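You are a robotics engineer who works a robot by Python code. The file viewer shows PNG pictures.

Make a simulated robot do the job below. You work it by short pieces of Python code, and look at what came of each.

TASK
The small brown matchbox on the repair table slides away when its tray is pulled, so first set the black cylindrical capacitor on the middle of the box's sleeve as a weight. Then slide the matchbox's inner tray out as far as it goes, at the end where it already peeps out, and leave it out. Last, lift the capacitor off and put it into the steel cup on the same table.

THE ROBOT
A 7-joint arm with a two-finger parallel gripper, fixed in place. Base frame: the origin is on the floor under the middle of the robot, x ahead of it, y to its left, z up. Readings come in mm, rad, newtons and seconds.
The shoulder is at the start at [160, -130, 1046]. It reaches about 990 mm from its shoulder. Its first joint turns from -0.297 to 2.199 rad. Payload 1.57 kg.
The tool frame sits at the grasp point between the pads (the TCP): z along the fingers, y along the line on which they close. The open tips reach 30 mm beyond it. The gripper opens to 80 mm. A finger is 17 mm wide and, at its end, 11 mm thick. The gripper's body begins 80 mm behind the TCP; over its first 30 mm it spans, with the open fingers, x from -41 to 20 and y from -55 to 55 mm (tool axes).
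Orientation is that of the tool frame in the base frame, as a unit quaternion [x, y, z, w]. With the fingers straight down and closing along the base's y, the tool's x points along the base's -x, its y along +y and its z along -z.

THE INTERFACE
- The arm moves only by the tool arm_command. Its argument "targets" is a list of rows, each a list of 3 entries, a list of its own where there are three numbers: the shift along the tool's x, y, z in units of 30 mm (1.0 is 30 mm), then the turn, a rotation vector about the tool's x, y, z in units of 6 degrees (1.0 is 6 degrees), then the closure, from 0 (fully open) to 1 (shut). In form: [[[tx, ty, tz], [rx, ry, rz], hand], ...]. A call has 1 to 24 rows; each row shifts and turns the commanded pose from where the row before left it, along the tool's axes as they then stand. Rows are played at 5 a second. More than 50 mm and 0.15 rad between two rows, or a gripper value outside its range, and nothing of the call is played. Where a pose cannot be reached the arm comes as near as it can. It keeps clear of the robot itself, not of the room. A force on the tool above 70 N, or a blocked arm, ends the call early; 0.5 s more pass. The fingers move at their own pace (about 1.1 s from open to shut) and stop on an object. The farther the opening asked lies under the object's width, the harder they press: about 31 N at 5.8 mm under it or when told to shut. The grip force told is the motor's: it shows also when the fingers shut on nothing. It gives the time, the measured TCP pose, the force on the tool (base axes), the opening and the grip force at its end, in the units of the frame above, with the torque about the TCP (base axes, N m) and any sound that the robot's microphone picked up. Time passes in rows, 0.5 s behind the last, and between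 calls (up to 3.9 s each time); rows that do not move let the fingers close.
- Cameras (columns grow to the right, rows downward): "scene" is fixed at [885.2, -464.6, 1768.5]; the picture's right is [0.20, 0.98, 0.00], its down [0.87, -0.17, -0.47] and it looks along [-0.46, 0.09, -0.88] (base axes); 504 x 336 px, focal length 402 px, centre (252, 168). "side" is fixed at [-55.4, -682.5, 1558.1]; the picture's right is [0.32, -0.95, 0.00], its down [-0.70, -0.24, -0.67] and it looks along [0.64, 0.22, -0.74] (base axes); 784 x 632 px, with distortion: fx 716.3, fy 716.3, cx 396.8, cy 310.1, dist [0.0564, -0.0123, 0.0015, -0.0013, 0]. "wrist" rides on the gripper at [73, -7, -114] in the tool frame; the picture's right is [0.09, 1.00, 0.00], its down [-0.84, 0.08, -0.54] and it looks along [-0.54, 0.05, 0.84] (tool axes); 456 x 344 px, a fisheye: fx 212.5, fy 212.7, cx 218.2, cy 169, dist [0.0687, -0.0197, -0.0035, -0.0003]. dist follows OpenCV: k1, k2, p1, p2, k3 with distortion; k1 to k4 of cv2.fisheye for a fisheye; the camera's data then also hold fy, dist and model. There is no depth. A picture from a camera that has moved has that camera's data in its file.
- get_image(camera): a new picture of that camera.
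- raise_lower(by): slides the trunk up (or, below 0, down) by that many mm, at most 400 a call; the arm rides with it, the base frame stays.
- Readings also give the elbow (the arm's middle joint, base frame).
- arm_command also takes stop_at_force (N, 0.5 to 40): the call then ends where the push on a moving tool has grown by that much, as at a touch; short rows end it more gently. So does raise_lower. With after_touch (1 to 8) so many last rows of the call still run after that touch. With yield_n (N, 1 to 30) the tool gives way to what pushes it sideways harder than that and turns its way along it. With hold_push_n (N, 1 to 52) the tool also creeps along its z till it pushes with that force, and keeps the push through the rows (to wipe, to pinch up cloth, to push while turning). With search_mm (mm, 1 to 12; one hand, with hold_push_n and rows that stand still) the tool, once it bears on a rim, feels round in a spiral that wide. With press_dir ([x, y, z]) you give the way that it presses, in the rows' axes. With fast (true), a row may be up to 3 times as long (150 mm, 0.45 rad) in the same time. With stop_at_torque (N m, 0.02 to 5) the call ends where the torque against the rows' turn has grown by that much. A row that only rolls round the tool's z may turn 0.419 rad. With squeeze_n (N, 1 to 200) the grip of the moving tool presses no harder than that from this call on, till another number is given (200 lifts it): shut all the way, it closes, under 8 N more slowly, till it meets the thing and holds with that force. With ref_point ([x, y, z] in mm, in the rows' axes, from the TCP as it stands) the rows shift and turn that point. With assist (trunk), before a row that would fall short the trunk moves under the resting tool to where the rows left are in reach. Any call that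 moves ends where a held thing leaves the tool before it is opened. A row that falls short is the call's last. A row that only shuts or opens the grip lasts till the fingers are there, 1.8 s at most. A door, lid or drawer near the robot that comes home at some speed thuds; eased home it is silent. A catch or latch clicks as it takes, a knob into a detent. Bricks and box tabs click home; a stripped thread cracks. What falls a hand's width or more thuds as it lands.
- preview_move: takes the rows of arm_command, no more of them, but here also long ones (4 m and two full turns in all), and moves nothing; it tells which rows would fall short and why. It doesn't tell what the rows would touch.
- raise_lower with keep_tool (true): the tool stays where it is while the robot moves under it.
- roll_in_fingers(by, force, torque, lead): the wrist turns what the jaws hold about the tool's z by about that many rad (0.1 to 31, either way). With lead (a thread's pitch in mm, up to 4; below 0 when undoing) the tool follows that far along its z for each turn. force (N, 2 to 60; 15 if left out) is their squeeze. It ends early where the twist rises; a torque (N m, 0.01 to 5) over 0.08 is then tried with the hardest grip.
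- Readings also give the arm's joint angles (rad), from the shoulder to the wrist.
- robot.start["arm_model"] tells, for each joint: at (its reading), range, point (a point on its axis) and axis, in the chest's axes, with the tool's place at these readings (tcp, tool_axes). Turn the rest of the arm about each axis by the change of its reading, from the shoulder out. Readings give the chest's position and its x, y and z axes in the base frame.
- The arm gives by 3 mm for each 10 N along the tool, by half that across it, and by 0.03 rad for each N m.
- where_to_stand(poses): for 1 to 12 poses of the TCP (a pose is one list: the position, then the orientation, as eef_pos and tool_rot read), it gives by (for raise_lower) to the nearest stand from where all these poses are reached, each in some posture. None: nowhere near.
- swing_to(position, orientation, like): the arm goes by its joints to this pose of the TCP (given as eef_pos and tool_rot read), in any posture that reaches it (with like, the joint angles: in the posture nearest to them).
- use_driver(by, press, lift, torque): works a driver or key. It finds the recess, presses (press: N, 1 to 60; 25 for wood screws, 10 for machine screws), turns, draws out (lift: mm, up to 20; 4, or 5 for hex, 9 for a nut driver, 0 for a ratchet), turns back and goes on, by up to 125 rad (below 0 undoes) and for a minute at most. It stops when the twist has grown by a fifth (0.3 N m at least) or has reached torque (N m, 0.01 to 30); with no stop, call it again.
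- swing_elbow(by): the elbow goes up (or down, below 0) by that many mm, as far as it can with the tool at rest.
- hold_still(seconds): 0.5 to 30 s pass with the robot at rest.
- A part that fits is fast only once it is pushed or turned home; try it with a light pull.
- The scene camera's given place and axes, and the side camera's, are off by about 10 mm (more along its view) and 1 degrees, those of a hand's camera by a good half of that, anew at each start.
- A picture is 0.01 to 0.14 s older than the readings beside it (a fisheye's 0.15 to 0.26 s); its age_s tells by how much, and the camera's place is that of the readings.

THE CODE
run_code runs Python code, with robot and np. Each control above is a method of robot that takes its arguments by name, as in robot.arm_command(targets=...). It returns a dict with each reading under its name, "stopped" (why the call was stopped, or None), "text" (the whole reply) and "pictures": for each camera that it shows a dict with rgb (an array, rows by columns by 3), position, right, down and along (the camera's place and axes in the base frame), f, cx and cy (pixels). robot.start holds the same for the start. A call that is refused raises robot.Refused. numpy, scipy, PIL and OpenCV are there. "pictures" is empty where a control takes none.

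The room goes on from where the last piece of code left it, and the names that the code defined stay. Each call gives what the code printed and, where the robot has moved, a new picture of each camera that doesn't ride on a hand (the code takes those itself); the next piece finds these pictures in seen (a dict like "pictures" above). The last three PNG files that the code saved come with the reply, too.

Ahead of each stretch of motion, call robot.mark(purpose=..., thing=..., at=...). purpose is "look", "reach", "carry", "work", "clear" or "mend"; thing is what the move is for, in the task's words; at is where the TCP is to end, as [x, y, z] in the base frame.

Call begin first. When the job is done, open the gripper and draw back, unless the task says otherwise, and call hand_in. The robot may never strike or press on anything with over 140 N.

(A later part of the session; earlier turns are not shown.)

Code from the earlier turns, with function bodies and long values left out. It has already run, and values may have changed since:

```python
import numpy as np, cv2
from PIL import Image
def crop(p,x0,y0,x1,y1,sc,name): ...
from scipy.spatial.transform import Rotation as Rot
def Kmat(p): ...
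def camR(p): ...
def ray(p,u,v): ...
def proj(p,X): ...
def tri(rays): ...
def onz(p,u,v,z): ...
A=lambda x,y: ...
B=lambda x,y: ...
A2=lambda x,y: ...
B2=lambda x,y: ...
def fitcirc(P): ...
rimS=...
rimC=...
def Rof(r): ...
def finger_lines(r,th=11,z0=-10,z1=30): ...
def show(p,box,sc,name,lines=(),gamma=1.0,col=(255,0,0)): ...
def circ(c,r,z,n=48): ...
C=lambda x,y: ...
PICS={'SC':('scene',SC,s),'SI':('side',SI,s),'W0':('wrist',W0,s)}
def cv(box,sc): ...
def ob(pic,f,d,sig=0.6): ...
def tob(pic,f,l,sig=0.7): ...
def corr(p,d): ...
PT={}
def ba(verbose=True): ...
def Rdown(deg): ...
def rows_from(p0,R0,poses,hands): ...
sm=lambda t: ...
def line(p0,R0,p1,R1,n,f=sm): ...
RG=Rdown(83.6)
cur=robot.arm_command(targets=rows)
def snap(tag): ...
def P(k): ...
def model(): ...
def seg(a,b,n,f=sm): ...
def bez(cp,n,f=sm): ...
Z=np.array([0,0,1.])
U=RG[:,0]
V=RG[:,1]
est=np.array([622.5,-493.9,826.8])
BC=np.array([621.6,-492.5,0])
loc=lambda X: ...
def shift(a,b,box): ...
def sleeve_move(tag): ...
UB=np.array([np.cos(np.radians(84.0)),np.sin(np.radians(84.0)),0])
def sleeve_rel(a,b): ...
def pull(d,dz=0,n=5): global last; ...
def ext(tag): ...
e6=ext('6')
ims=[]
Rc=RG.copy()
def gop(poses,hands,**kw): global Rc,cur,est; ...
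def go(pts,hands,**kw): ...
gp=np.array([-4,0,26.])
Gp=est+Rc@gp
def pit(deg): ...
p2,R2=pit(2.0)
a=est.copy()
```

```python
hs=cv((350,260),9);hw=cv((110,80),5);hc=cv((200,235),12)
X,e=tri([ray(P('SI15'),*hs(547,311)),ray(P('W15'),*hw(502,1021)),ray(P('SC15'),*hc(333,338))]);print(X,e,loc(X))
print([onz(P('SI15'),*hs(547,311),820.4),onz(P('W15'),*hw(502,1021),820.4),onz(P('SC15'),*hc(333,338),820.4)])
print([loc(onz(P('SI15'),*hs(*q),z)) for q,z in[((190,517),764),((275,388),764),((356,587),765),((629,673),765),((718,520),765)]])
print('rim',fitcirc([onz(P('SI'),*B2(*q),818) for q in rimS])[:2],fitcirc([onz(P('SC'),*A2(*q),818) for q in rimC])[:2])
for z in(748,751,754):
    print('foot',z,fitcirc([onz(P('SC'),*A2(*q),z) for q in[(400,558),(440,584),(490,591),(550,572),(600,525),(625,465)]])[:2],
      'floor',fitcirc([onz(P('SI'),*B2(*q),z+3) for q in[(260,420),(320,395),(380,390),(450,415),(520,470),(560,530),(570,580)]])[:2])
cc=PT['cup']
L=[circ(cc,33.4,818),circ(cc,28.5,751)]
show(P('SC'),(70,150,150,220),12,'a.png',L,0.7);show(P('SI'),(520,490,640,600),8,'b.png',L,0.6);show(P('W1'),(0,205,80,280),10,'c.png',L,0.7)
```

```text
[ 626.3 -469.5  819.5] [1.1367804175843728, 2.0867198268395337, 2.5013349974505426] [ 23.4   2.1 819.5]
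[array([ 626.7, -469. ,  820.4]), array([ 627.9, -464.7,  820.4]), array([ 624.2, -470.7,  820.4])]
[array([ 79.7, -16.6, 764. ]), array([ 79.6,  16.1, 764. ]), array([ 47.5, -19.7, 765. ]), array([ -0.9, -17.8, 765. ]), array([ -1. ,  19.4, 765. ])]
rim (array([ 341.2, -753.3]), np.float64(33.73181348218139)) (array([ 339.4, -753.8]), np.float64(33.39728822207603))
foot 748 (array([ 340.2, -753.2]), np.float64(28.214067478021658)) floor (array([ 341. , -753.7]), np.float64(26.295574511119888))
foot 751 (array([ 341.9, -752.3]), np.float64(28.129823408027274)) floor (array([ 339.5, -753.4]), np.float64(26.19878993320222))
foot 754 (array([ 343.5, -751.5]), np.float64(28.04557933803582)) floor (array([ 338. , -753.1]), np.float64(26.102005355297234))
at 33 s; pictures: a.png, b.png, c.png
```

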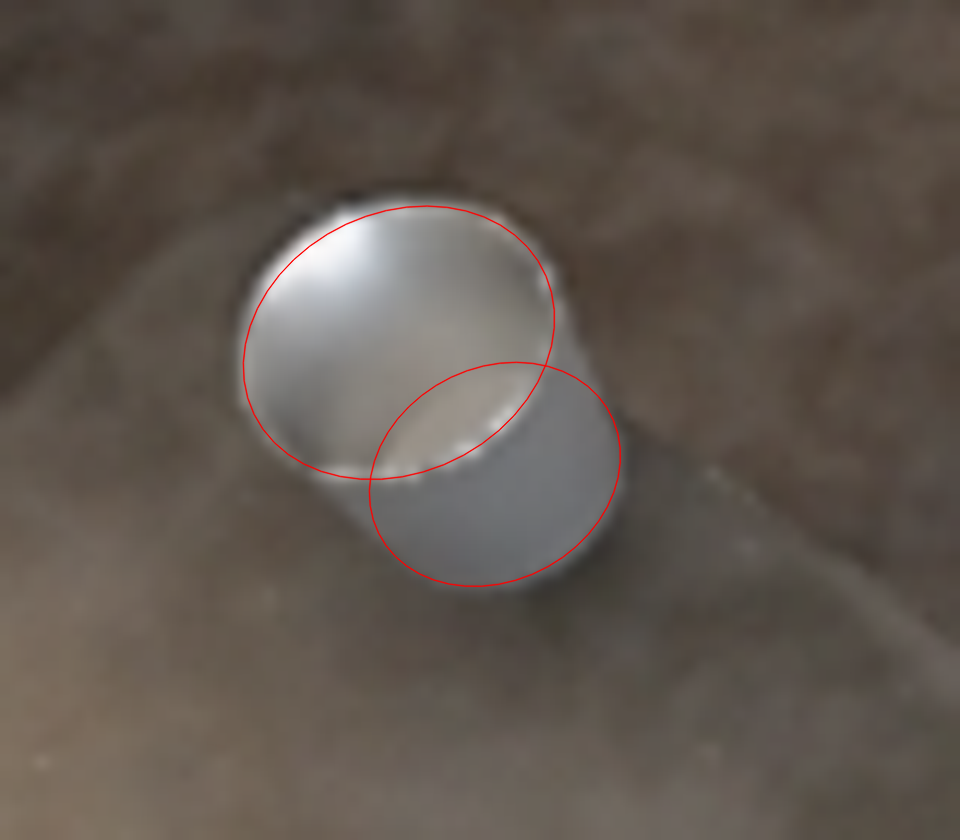

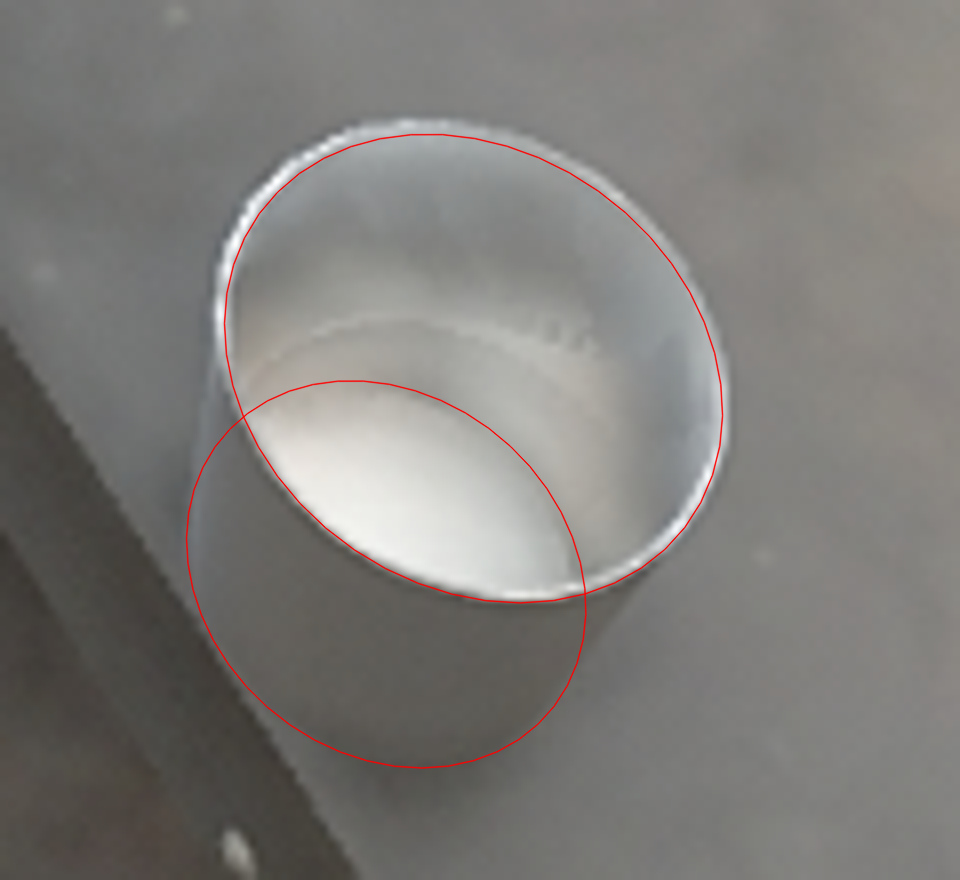

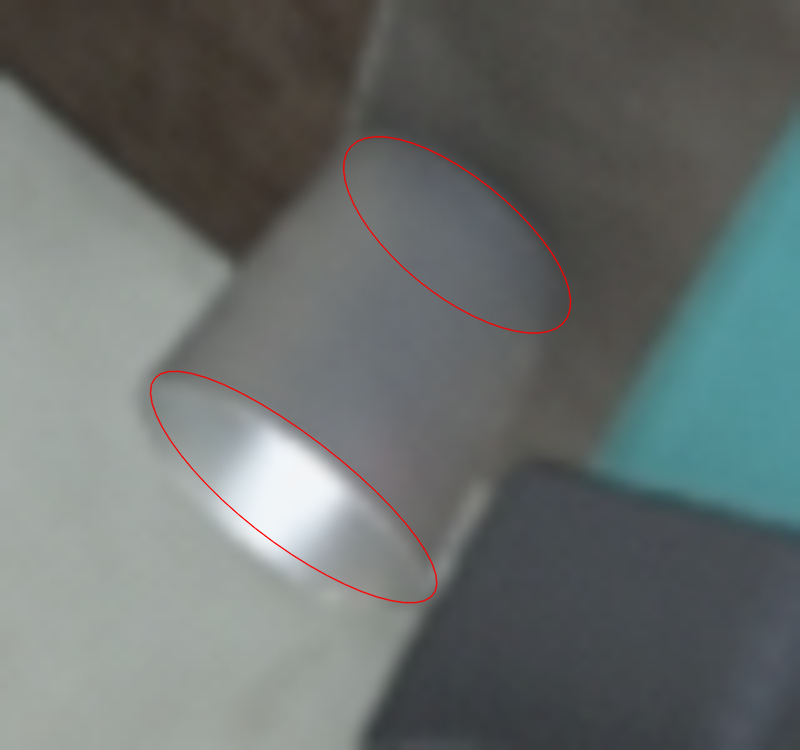

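```python
T=BC+23.2*U+1.3*V+838.3*Z
robot.mark(purpose='reach',thing='black cylindrical capacitor',at=T.tolist())
pts=bez([est,est+35*Z,T+28*U,T],8)
Rs=[R for _,R in line(est,Rc,T,RG,8)]
gop(list(zip(pts,Rs)),0.33)
snap('16')
show(P('W16'),(110,20,330,220),5,'b.png',finger_lines(cur),0.7)
show(P('SI16'),(360,250,460,350),9,'c.png',finger_lines(cur),0.7)
```

```text
{'stopped': None, 'time': 35.1, 'eef_pos': [625.4, -470.2, 840.2], 'tool_rot': [0.746, 0.666, 0.002, -0.001], 'force': [-0.2, 0.2, 0.7], 'mean force': None, 'wrist_torque': [0.01, 0.0, 0.03], 'width': 53.6, 'grasp_force': 0.1} []
reading - est [-0.1 -0.6  1.9]
at 35 s; pictures: scene, side, b.png, c.png
```

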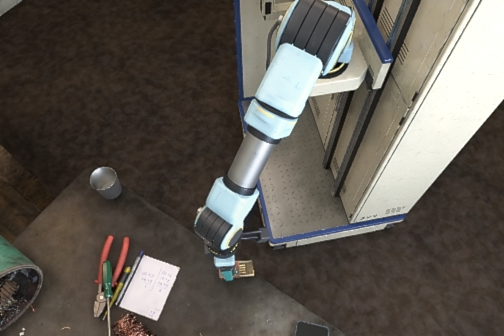

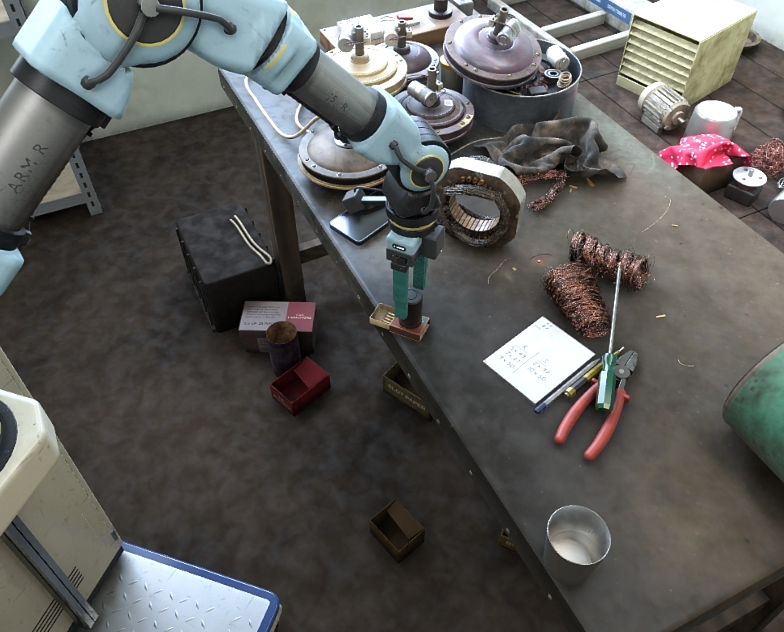

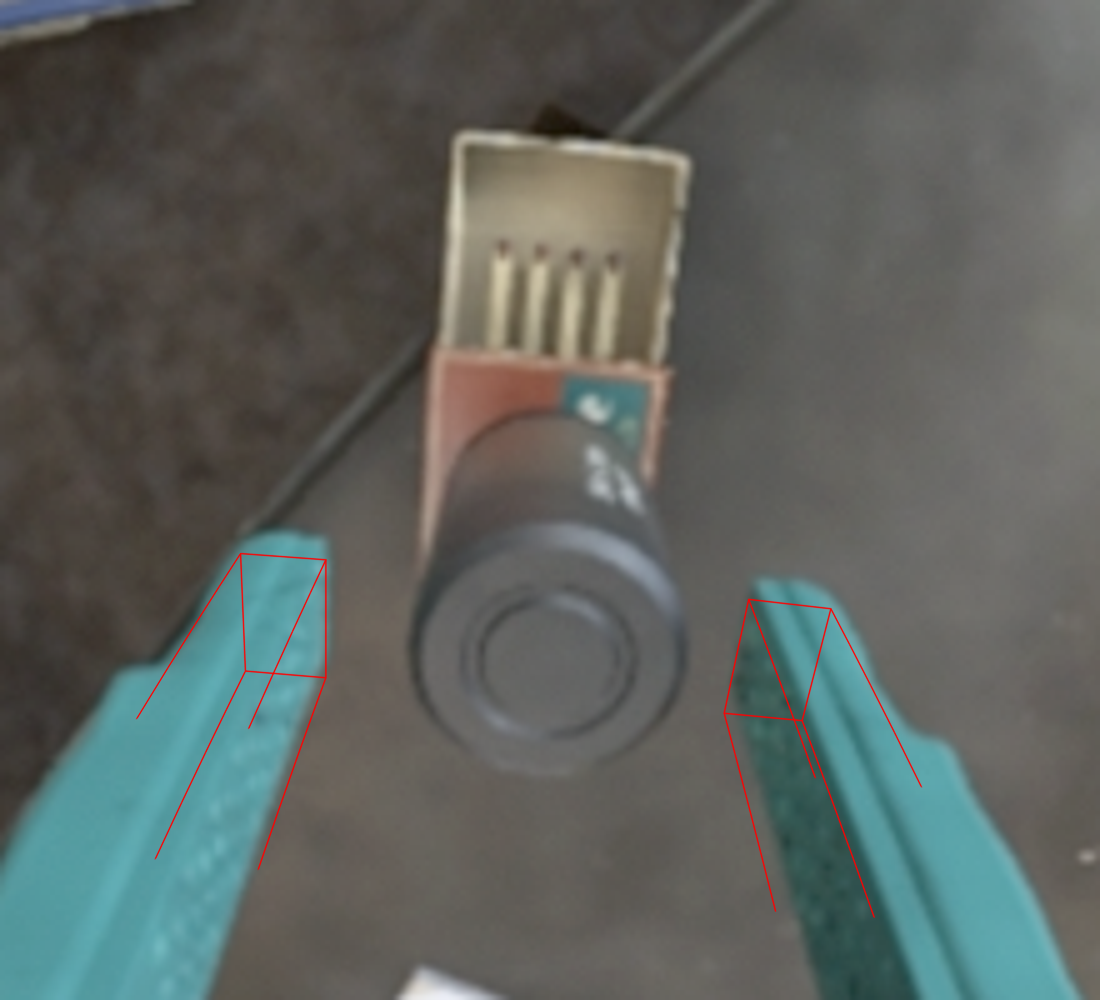

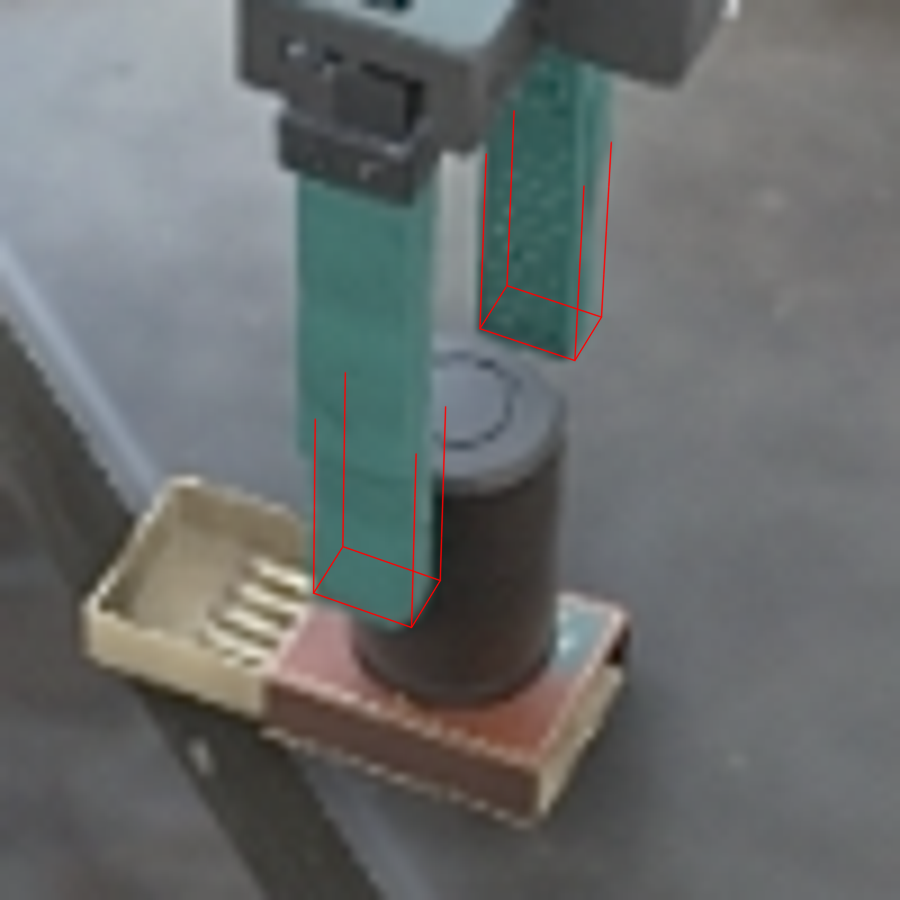

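```python
k=cv((110,20),5)
def intool(tag,uv,z):
    p=P('W'+tag);r=PICS['W'+tag][2];o,d=ray(p,*uv);R=Rof(r)
    o=R.T@(o-PICS['W'+tag][1]['position'])+np.array([72.7,-6.6,-115]);d=R.T@d
    return o+d*(z-o[2])/d[2]
c4=intool('4',k(534,706),6);c16=intool('16',k(548,663),19.3);print(c4,c16)
print('radius',fitcirc([intool('4',k(*q),8) for q in[(390,690),(420,770),(530,824),(640,775),(683,680)]])[:2],fitcirc([intool('16',k(*q),21.3) for q in[(408,650),(440,735),(545,777),(650,735),(690,645)]])[:2])
d=c16-c4
T=est+np.clip(d[0],-1.5,1.5)*U+np.clip(d[1],-2,2)*V-1.0*Z
robot.mark(purpose='reach',thing='black cylindrical capacitor',at=T.tolist())
go([T,T,T,T],[0.4,1,1,1],squeeze_n=15)
snap('17')
show(P('W17'),(110,20,330,220),5,'b.png',(),0.7)
show(P('SI17'),(360,250,460,350),9,'c.png',(),0.7)
```

```text
[1.7 0.4 6. ] [ 0.1  1.8 19.3]
radius (array([0.8, 0.5]), np.float64(16.209682674299987)) (array([-0.5,  1.9]), np.float64(17.31103178202986))
{'stopped': None, 'time': 36.8, 'eef_pos': [626.9, -469.6, 838.2], 'tool_rot': [0.746, 0.666, -0.002, 0.0], 'force': [-0.4, 0.2, 0.8], 'mean force': [0.06, -0.02, 0.13], 'wrist_torque': [0.02, -0.01, 0.02], 'width': 33.6, 'grasp_force': 14.1} []
reading - est [0.1 1.6 0.9]
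at 37 s; pictures: scene, side, b.png, c.png
```

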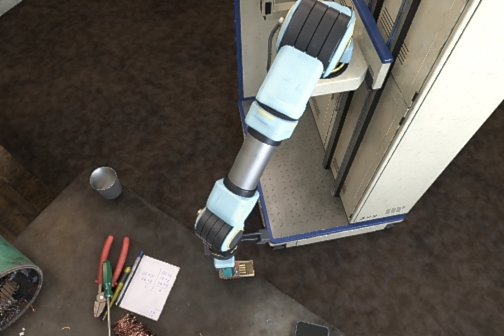

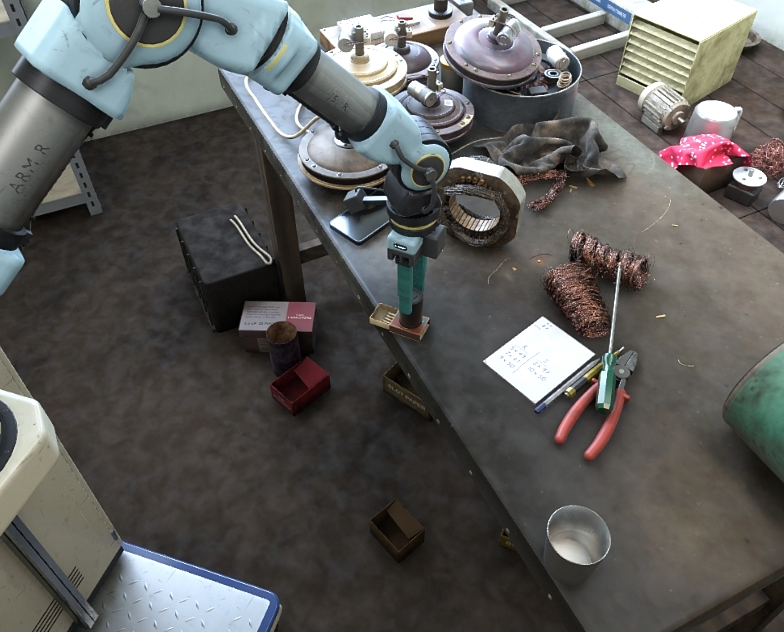

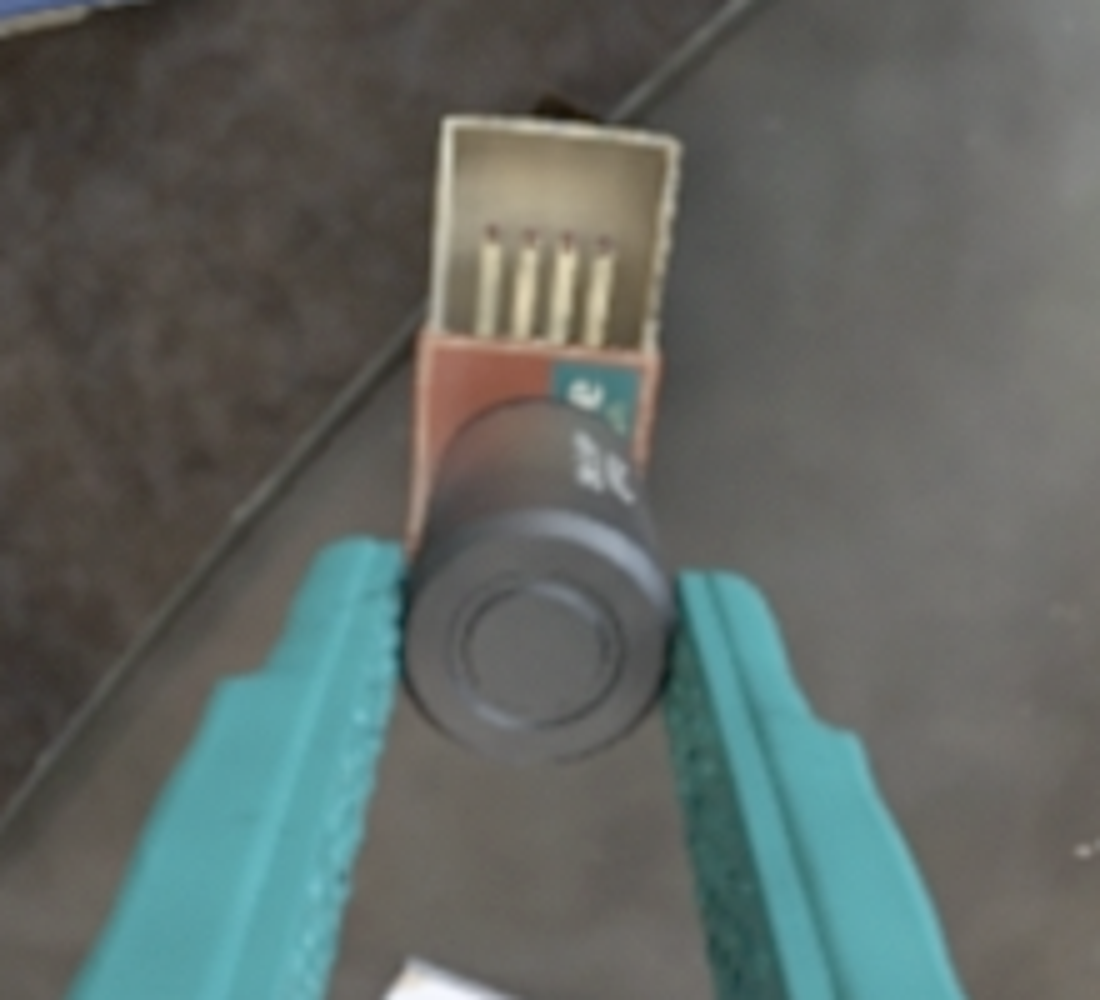

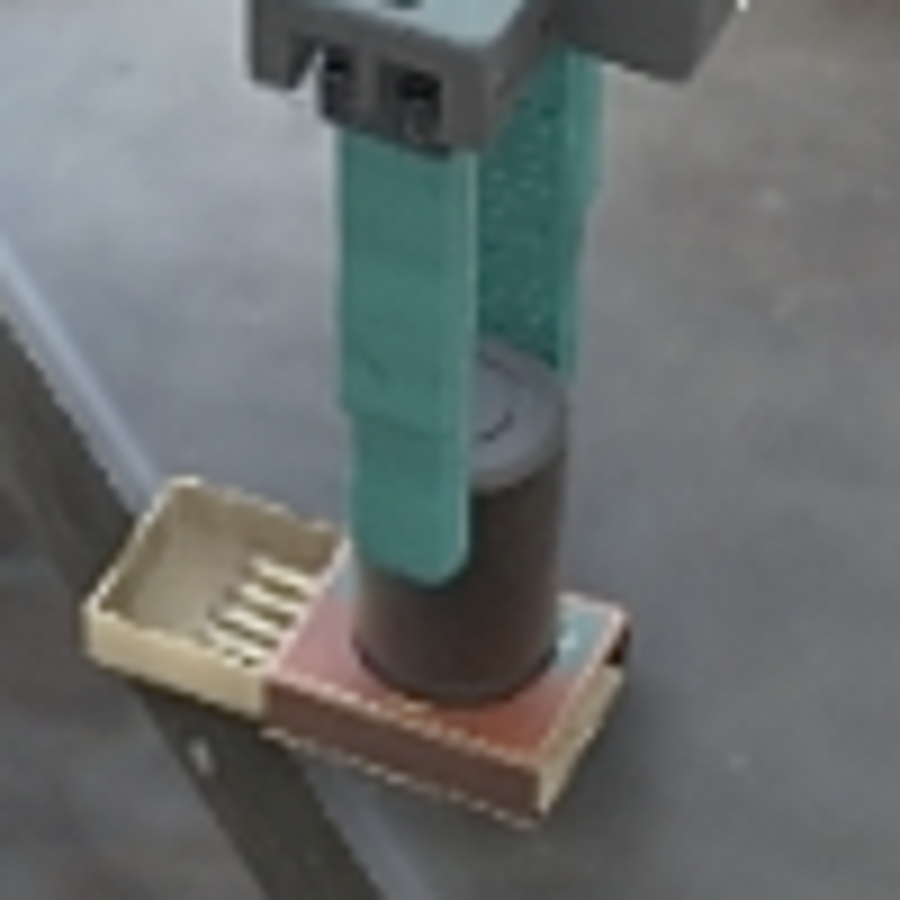

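```python
def arc(cp,n):
    D=np.array([np.array(cp[0],float)]+bez(cp,400,lambda t:t));sL=np.r_[0,np.cumsum(np.linalg.norm(np.diff(D,axis=0),axis=1))]
    return [np.array([np.interp(sm(i/n)*sL[-1],sL,D[:,j]) for j in range(3)]) for i in range(1,n+1)]
T=np.array([340.5,-753.8,903.]);a=est.copy()
pts=arc([a,a+95*Z,(a+T)/2+70*Z,T+45*Z,T],17)
print(np.round(pts).tolist())
print(robot.preview_move(targets=rows_from(est,Rc,[(q,Rc) for q in pts],[1]*17))['text'])
robot.mark(purpose='carry',thing='black cylindrical capacitor',at=[340.5,-753.8,827])
go(pts+[T,T],1)
snap('18')
L=[circ(cc,33.4,818.5),circ(cc,26.2,753)]
show(P('W18'),(140,60,300,220),7,'b.png',L,0.8)
show(P('SI18'),(510,440,680,600),6,'c.png',finger_lines(cur),0.7)
show(P('SI18'),(355,280,445,360),9,'a.png',(),0.7)
```

```text
[[627.0, -471.0, 842.0], [625.0, -473.0, 854.0], [618.0, -480.0, 872.0], [604.0, -493.0, 889.0], [585.0, -513.0, 903.0], [561.0, -536.0, 914.0], [535.0, -562.0, 922.0], [508.0, -589.0, 928.0], [479.0, -617.0, 932.0], [452.0, -644.0, 934.0], [425.0, -671.0, 934.0], [400.0, -695.0, 933.0], [378.0, -717.0, 930.0], [360.0, -735.0, 924.0], [347.0, -747.0, 917.0], [341.0, -753.0, 907.0], [340.0, -754.0, 903.0]]
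every row is in reach
{'stopped': None, 'time': 40.7, 'eef_pos': [340.3, -754.0, 903.3], 'tool_rot': [0.746, 0.666, -0.002, 0.0], 'force': [-0.1, -0.4, -0.8], 'mean force': [0.53, -0.16, -0.81], 'wrist_torque': [-0.02, -0.03, 0.02], 'width': 33.6, 'grasp_force': 13.4} []
reading - est [-0.2 -0.2  0.3]
at 41 s; pictures: scene, side, b.png, c.png, a.png
```

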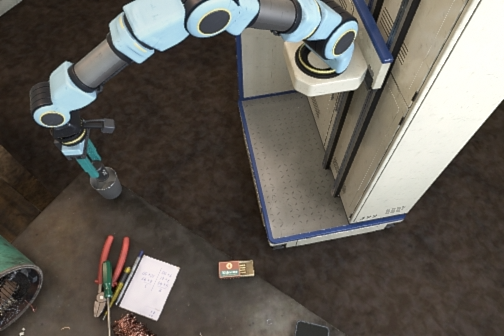

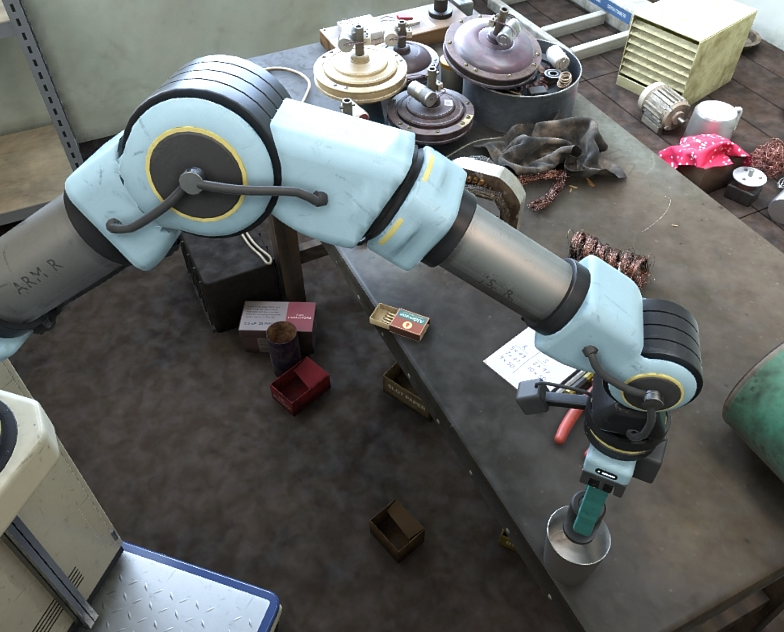

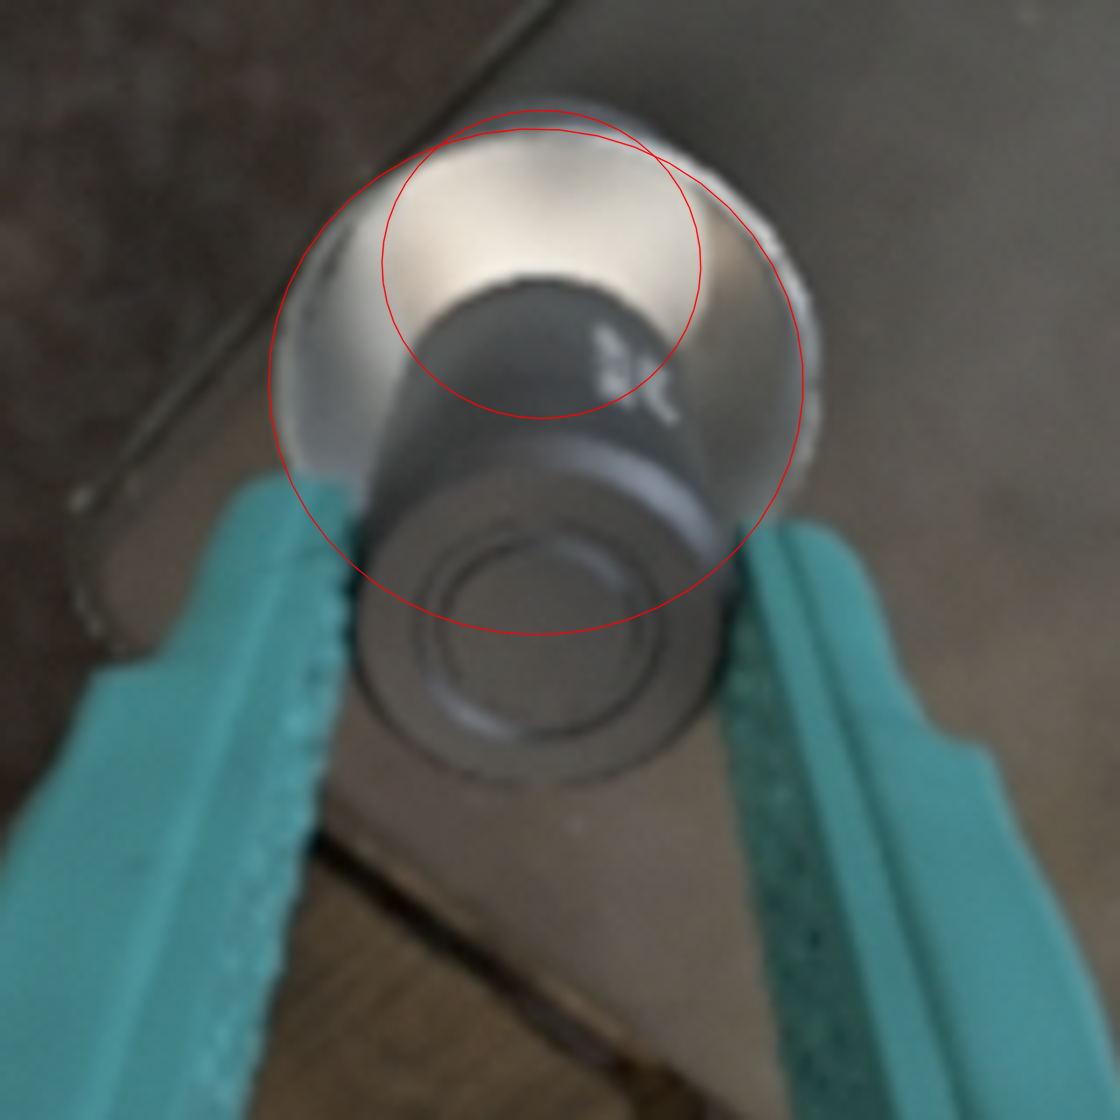

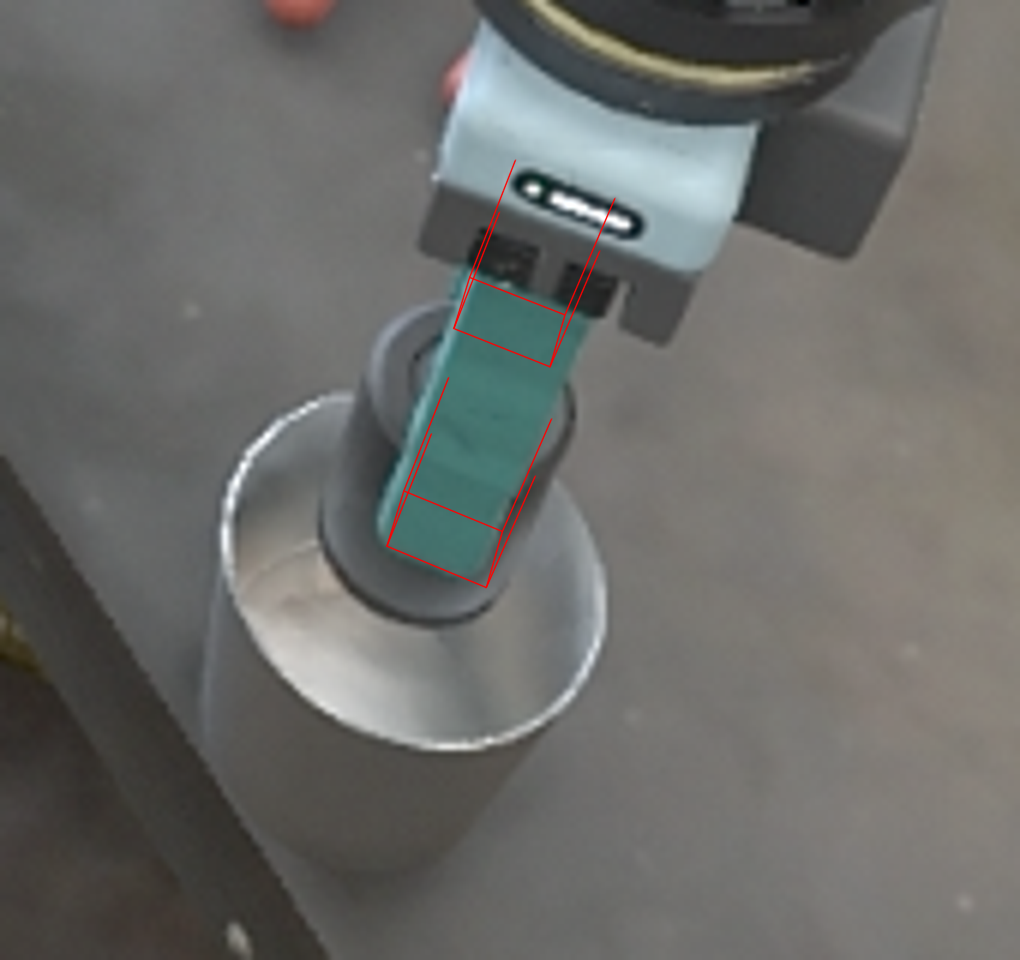

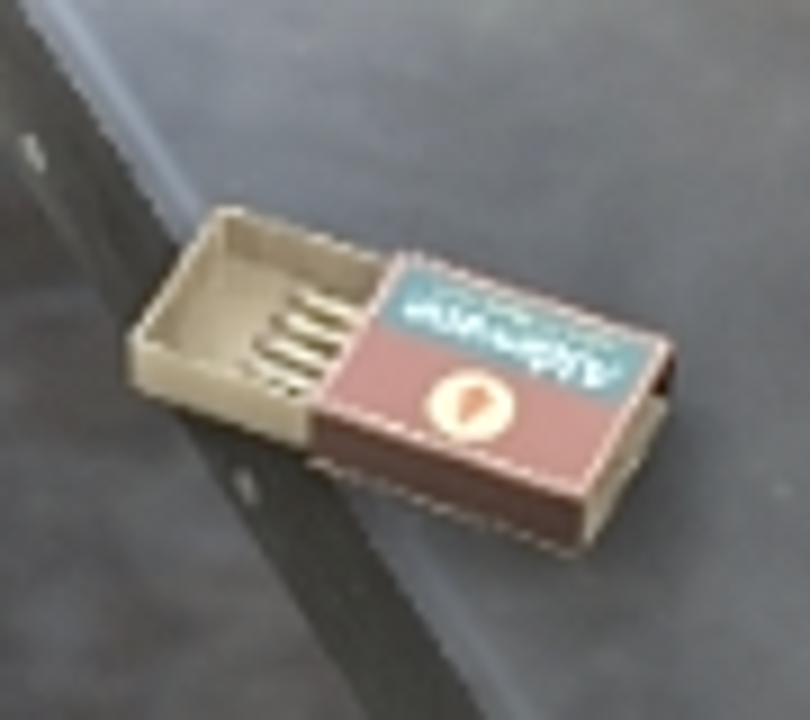

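```python
k7=cv((140,60),7)
rimW=[(290,455),(281,380),(295,300),(345,213),(420,155),(540,124),(630,137),(700,180),(765,243),(803,310),(815,390),(803,470)]
for z in(82,84.5,87):print(z,fitcirc([intool('18',k7(*q),z) for q in rimW]))
print('cap top',intool('18',k7(540,638),18),'cap foot',fitcirc([intool('18',k7(*q),73) for q in[(405,365),(430,322),(480,286),(545,272),(610,288),(660,328),(685,375)]])[:2])
print('tips',intool('18',k7(358,485),30),intool('18',k7(742,520),30))
k6=cv((510,440),6)
print('side: foot',fitcirc([onz(P('SI18'),*k6(*q),830.3) for q in[(320,525),(335,570),(375,607),(430,625),(475,617),(497,597)]])[:2],'rim',fitcirc([onz(P('SI'),*B2(*q),819) for q in rimS])[:2])
```

```text
82 (array([1., 1.]), np.float64(33.14835045167016), array([ 0. , -0.3, -0.2,  0.1,  0.3,  0.4,  0.4, -0.6, -0.6, -0.1,  0. ,
        0.6]))
84.5 (array([0.2, 1.1]), np.float64(33.62044314173166), array([ 0. , -0.3, -0.2,  0.1,  0.3,  0.5,  0.4, -0.6, -0.6, -0.1,  0. ,
        0.6]))
87 (array([-0.7,  1.1]), np.float64(34.09253583179315), array([ 0. , -0.3, -0.2,  0.1,  0.3,  0.5,  0.4, -0.7, -0.6, -0.1,  0. ,
        0.6]))
cap top [ 1.5  0.6 18. ] cap foot (array([1.9, 0.5]), np.float64(17.208907013541175))
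tips [  9.  -16.5  30. ] [ 9.1 18.1 30. ]
side: foot (array([ 340.8, -751.5]), np.float64(17.151897693244674)) rim (array([ 340.7, -753.2]), np.float64(33.68672201703308))
at 41 s; pictures: none, as the robot has not moved
```

```python
T=est-0.8*U+0.4*V;T[2]=851
robot.mark(purpose='carry',thing='black cylindrical capacitor',at=[T[0],T[1],826])
go(seg(est,T,5),1)
CUPXY=T.copy()
snap('19');show(P('W19'),(140,60,300,220),7,'a.png',(),0.8)
go([np.r_[T[:2],z] for z in(846,841,836.5,833,830.5,828.5,827,825.7,824.5,823.3,822)],1,stop_at_force=2.0)
snap('20');show(P('W20'),(140,60,300,220),7,'b.png',(),0.8)
show(P('SI20'),(510,440,680,600),6,'c.png',[circ([340.7,-753.2],33.7,819)],0.7)
```

```text
{'stopped': None, 'time': 42.2, 'eef_pos': [339.8, -754.3, 851.5], 'tool_rot': [0.746, 0.666, -0.002, 0.0], 'force': [0.8, -0.4, -1.3], 'mean force': None, 'wrist_torque': [-0.01, -0.01, 0.0], 'width': 33.6, 'grasp_force': 13.8} []
reading - est [-1.   0.3  0.5]
{'stopped': "stopped in row 4: the force on the tool changed by as much as was asked; the commanded pose now lies on the row's line, as far along as the tool got", 'time': 43.5, 'eef_pos': [339.8, -752.8, 838.5], 'tool_rot': [0.746, 0.666, -0.002, 0.0], 'force': [0.4, -0.9, -1.5], 'mean force': None, 'wrist_torque': [0.01, 0.03, 0.0], 'width': 33.6, 'grasp_force': 14.0} []
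reading - est [0. 0. 0.]
at 44 s; pictures: scene, side, a.png, b.png, c.png
```

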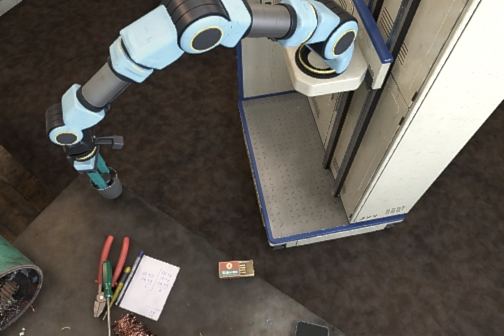

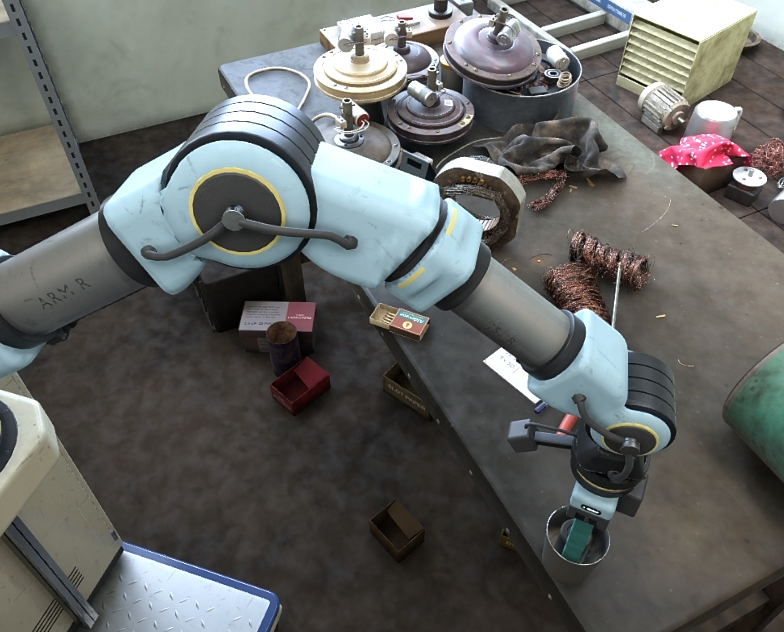

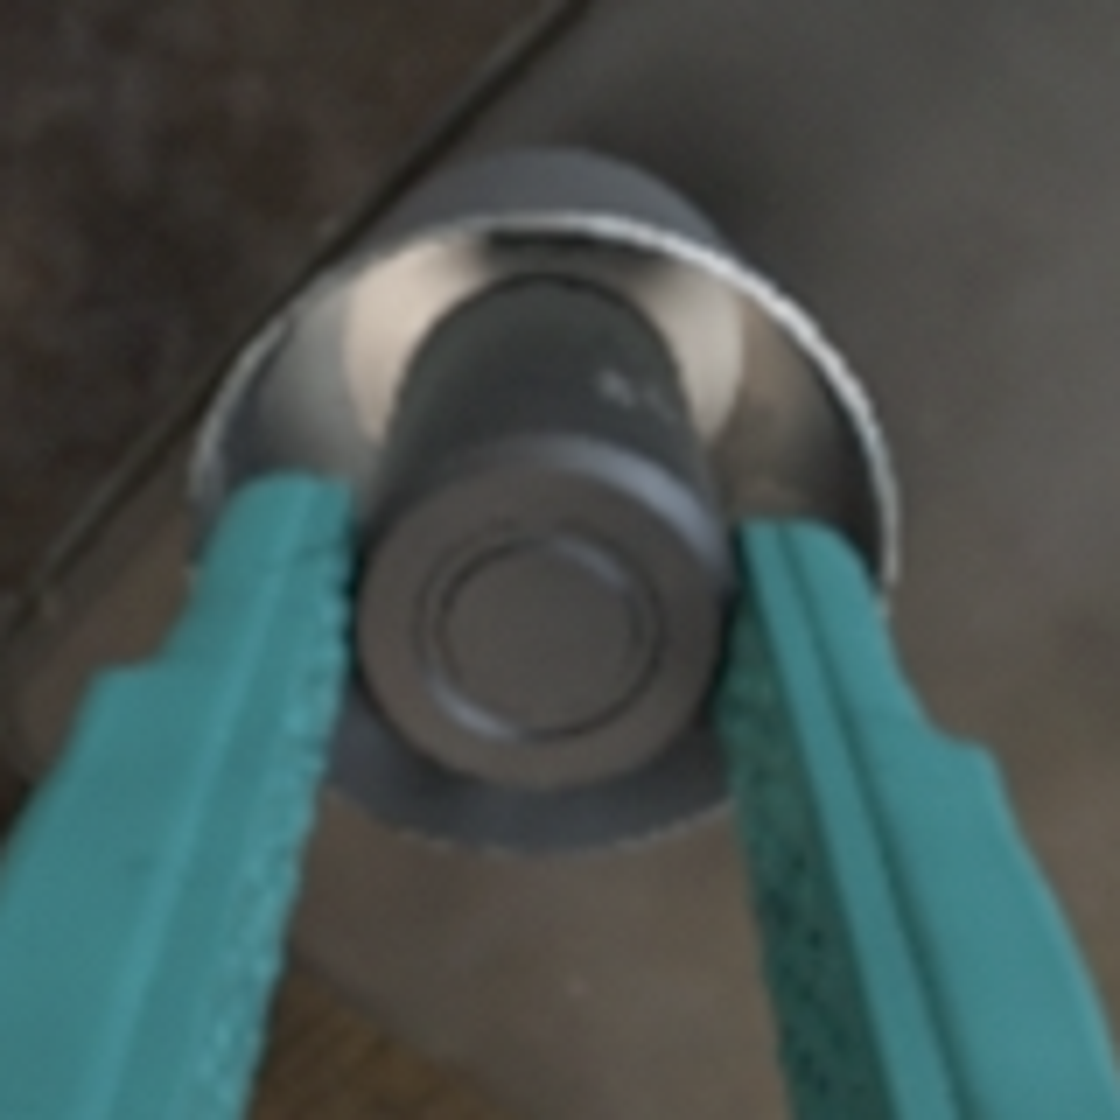

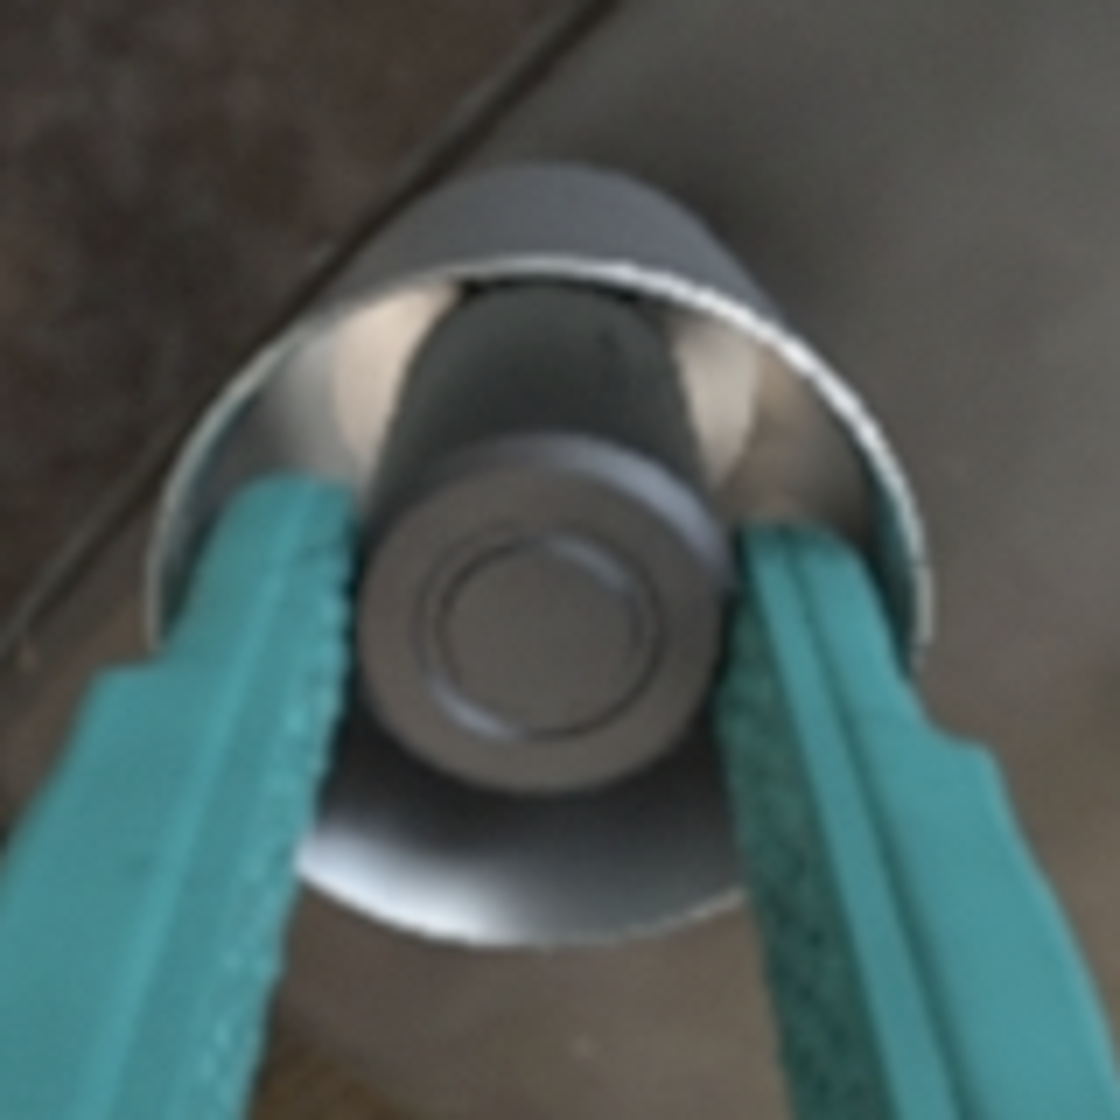

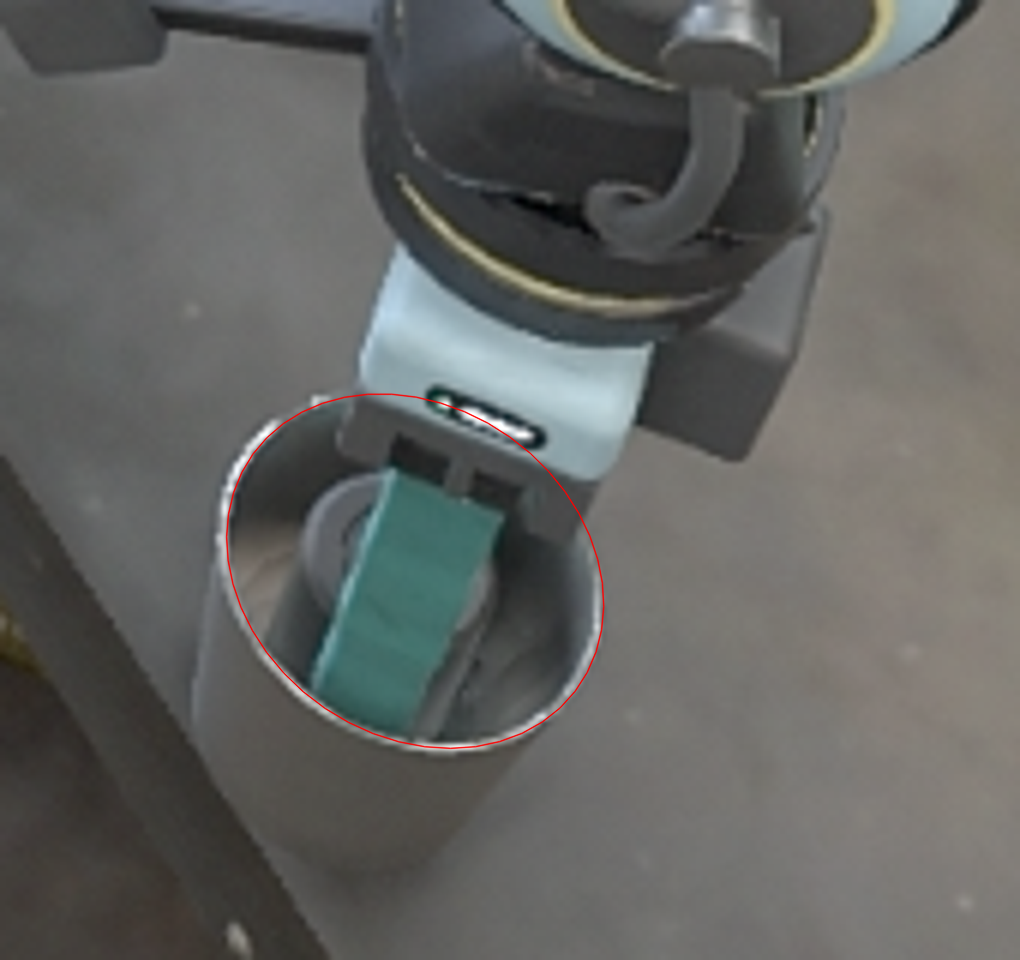

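```python
def intoolx(tag,uv,x):
    p=P('W'+tag);r=PICS['W'+tag][2];o,d=ray(p,*uv);R=Rof(r)
    o=R.T@(o-PICS['W'+tag][1]['position'])+np.array([72.7,-6.6,-115]);d=R.T@d
    return o+d*(x-o[0])/d[0]
print('left',[intoolx('20',k7(*q),9).round(1).tolist() for q in[(358,485),(270,474),(240,490),(215,540),(190,610),(165,660),(100,675)]])
print('right',[intoolx('20',k7(*q),9).round(1).tolist() for q in[(742,520),(830,527),(857,550),(880,600),(900,665),(935,735),(985,748)]])
r20=[(155,640),(156,560),(190,455),(260,360),(350,300),(450,270),(560,263),(670,283),(770,335),(850,410),(905,500),(925,590),(920,660),(740,895),(640,935),(530,947),(420,930),(320,882)]
for z in(17,19.5,22):print(z,fitcirc([intool('20',k7(*q),z) for q in r20])[:2])
r19=[(192,500),(215,410),(275,322),(360,258),(460,225),(560,218),(660,238),(750,285),(830,360),(880,450),(893,540),(720,805),(630,843),(530,853),(430,840),(345,800)]
for z in(30,32.5,35):print(z,fitcirc([intool('19',k7(*q),z) for q in r19])[:2])
print('cup shift side px',shift(PICS['SI18'][1],PICS['SI20'][1],(542,528,560,566)),shift(PICS['SI19'][1],PICS['SI20'][1],(542,528,560,566)),shift(PICS['SI19'][1],PICS['SI20'][1],(592,540,614,570)))
print('cup shift scene px',shift(PICS['SC19'][1],PICS['SC20'][1],(100,190,126,204)))
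show(P('SC20'),(70,135,140,210),13,'a.png',[circ([339.4,-753.8],33.4,818),circ([341,-752.8],28.2,749.5)],0.7)
show(P('SC19'),(70,135,140,210),13,'b.png',[circ([339.4,-753.8],33.4,818),circ([341,-752.8],28.2,749.5)],0.7)
print(cur['text'])
```

```text
left [[9.0, -16.8, 30.1], [9.0, -24.9, 31.0], [9.0, -26.9, 26.8], [9.0, -26.9, 16.2], [9.0, -26.3, 3.7], [9.0, -26.4, -4.0], [9.0, -30.4, -6.8]]
right [[9.0, 17.9, 30.5], [9.0, 26.3, 31.2], [9.0, 28.0, 26.6], [9.0, 28.2, 16.7], [9.0, 27.6, 5.4], [9.0, 28.2, -4.8], [9.0, 31.7, -5.9]]
17 (array([1.4, 0.2]), np.float64(32.73734622800714))
19.5 (array([0. , 0.3]), np.float64(33.477809601781686))
22 (array([-1.3,  0.4]), np.float64(34.21827297555625))
30 (array([ 2.3, -0. ]), np.float64(32.33395680281575))
32.5 (array([1.1, 0.1]), np.float64(32.9882768178027))
35 (array([-0.1,  0.2]), np.float64(33.64259683278963))
cup shift side px (array([-0.9,  0.9]), 0.5673924088478088) (array([-0.7,  0.2]), 0.8630140423774719) (array([-1.1,  0.5]), 0.8905249238014221)
cup shift scene px (array([0.3, 0. ]), 0.9880001544952393)
time: 43.5
eef_pos: [339.8, -752.8, 838.5]
tool_rot: [0.746, 0.666, -0.002, 0.0]
force: [0.4, -0.9, -1.5]
wrist_torque: [0.01, 0.03, 0.0]
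width: 33.6
grasp_force: 14.0
joint angles: [1.126, 0.941, -0.283, 1.326, 0.284, 0.911, 0.211]
elbow: [301.6, -448.0, 1252.6]
joints allow a turn about the tool's z of: [3.142, -4.014]
trunk travel left (down, up): [-621.0, 169.0]
chest position: [160.2, 0.1, 1045.4]
chest axes: [[1.0, 0.0, -0.0004], [0.0, 1.0, 0.0007], [0.0004, -0.0007, 1.0]]
stopped in row 4: the force on the tool changed by as much as was asked; the commanded pose now lies on the row's line, as far along as the tool got
at 44 s; pictures: a.png, b.png
```

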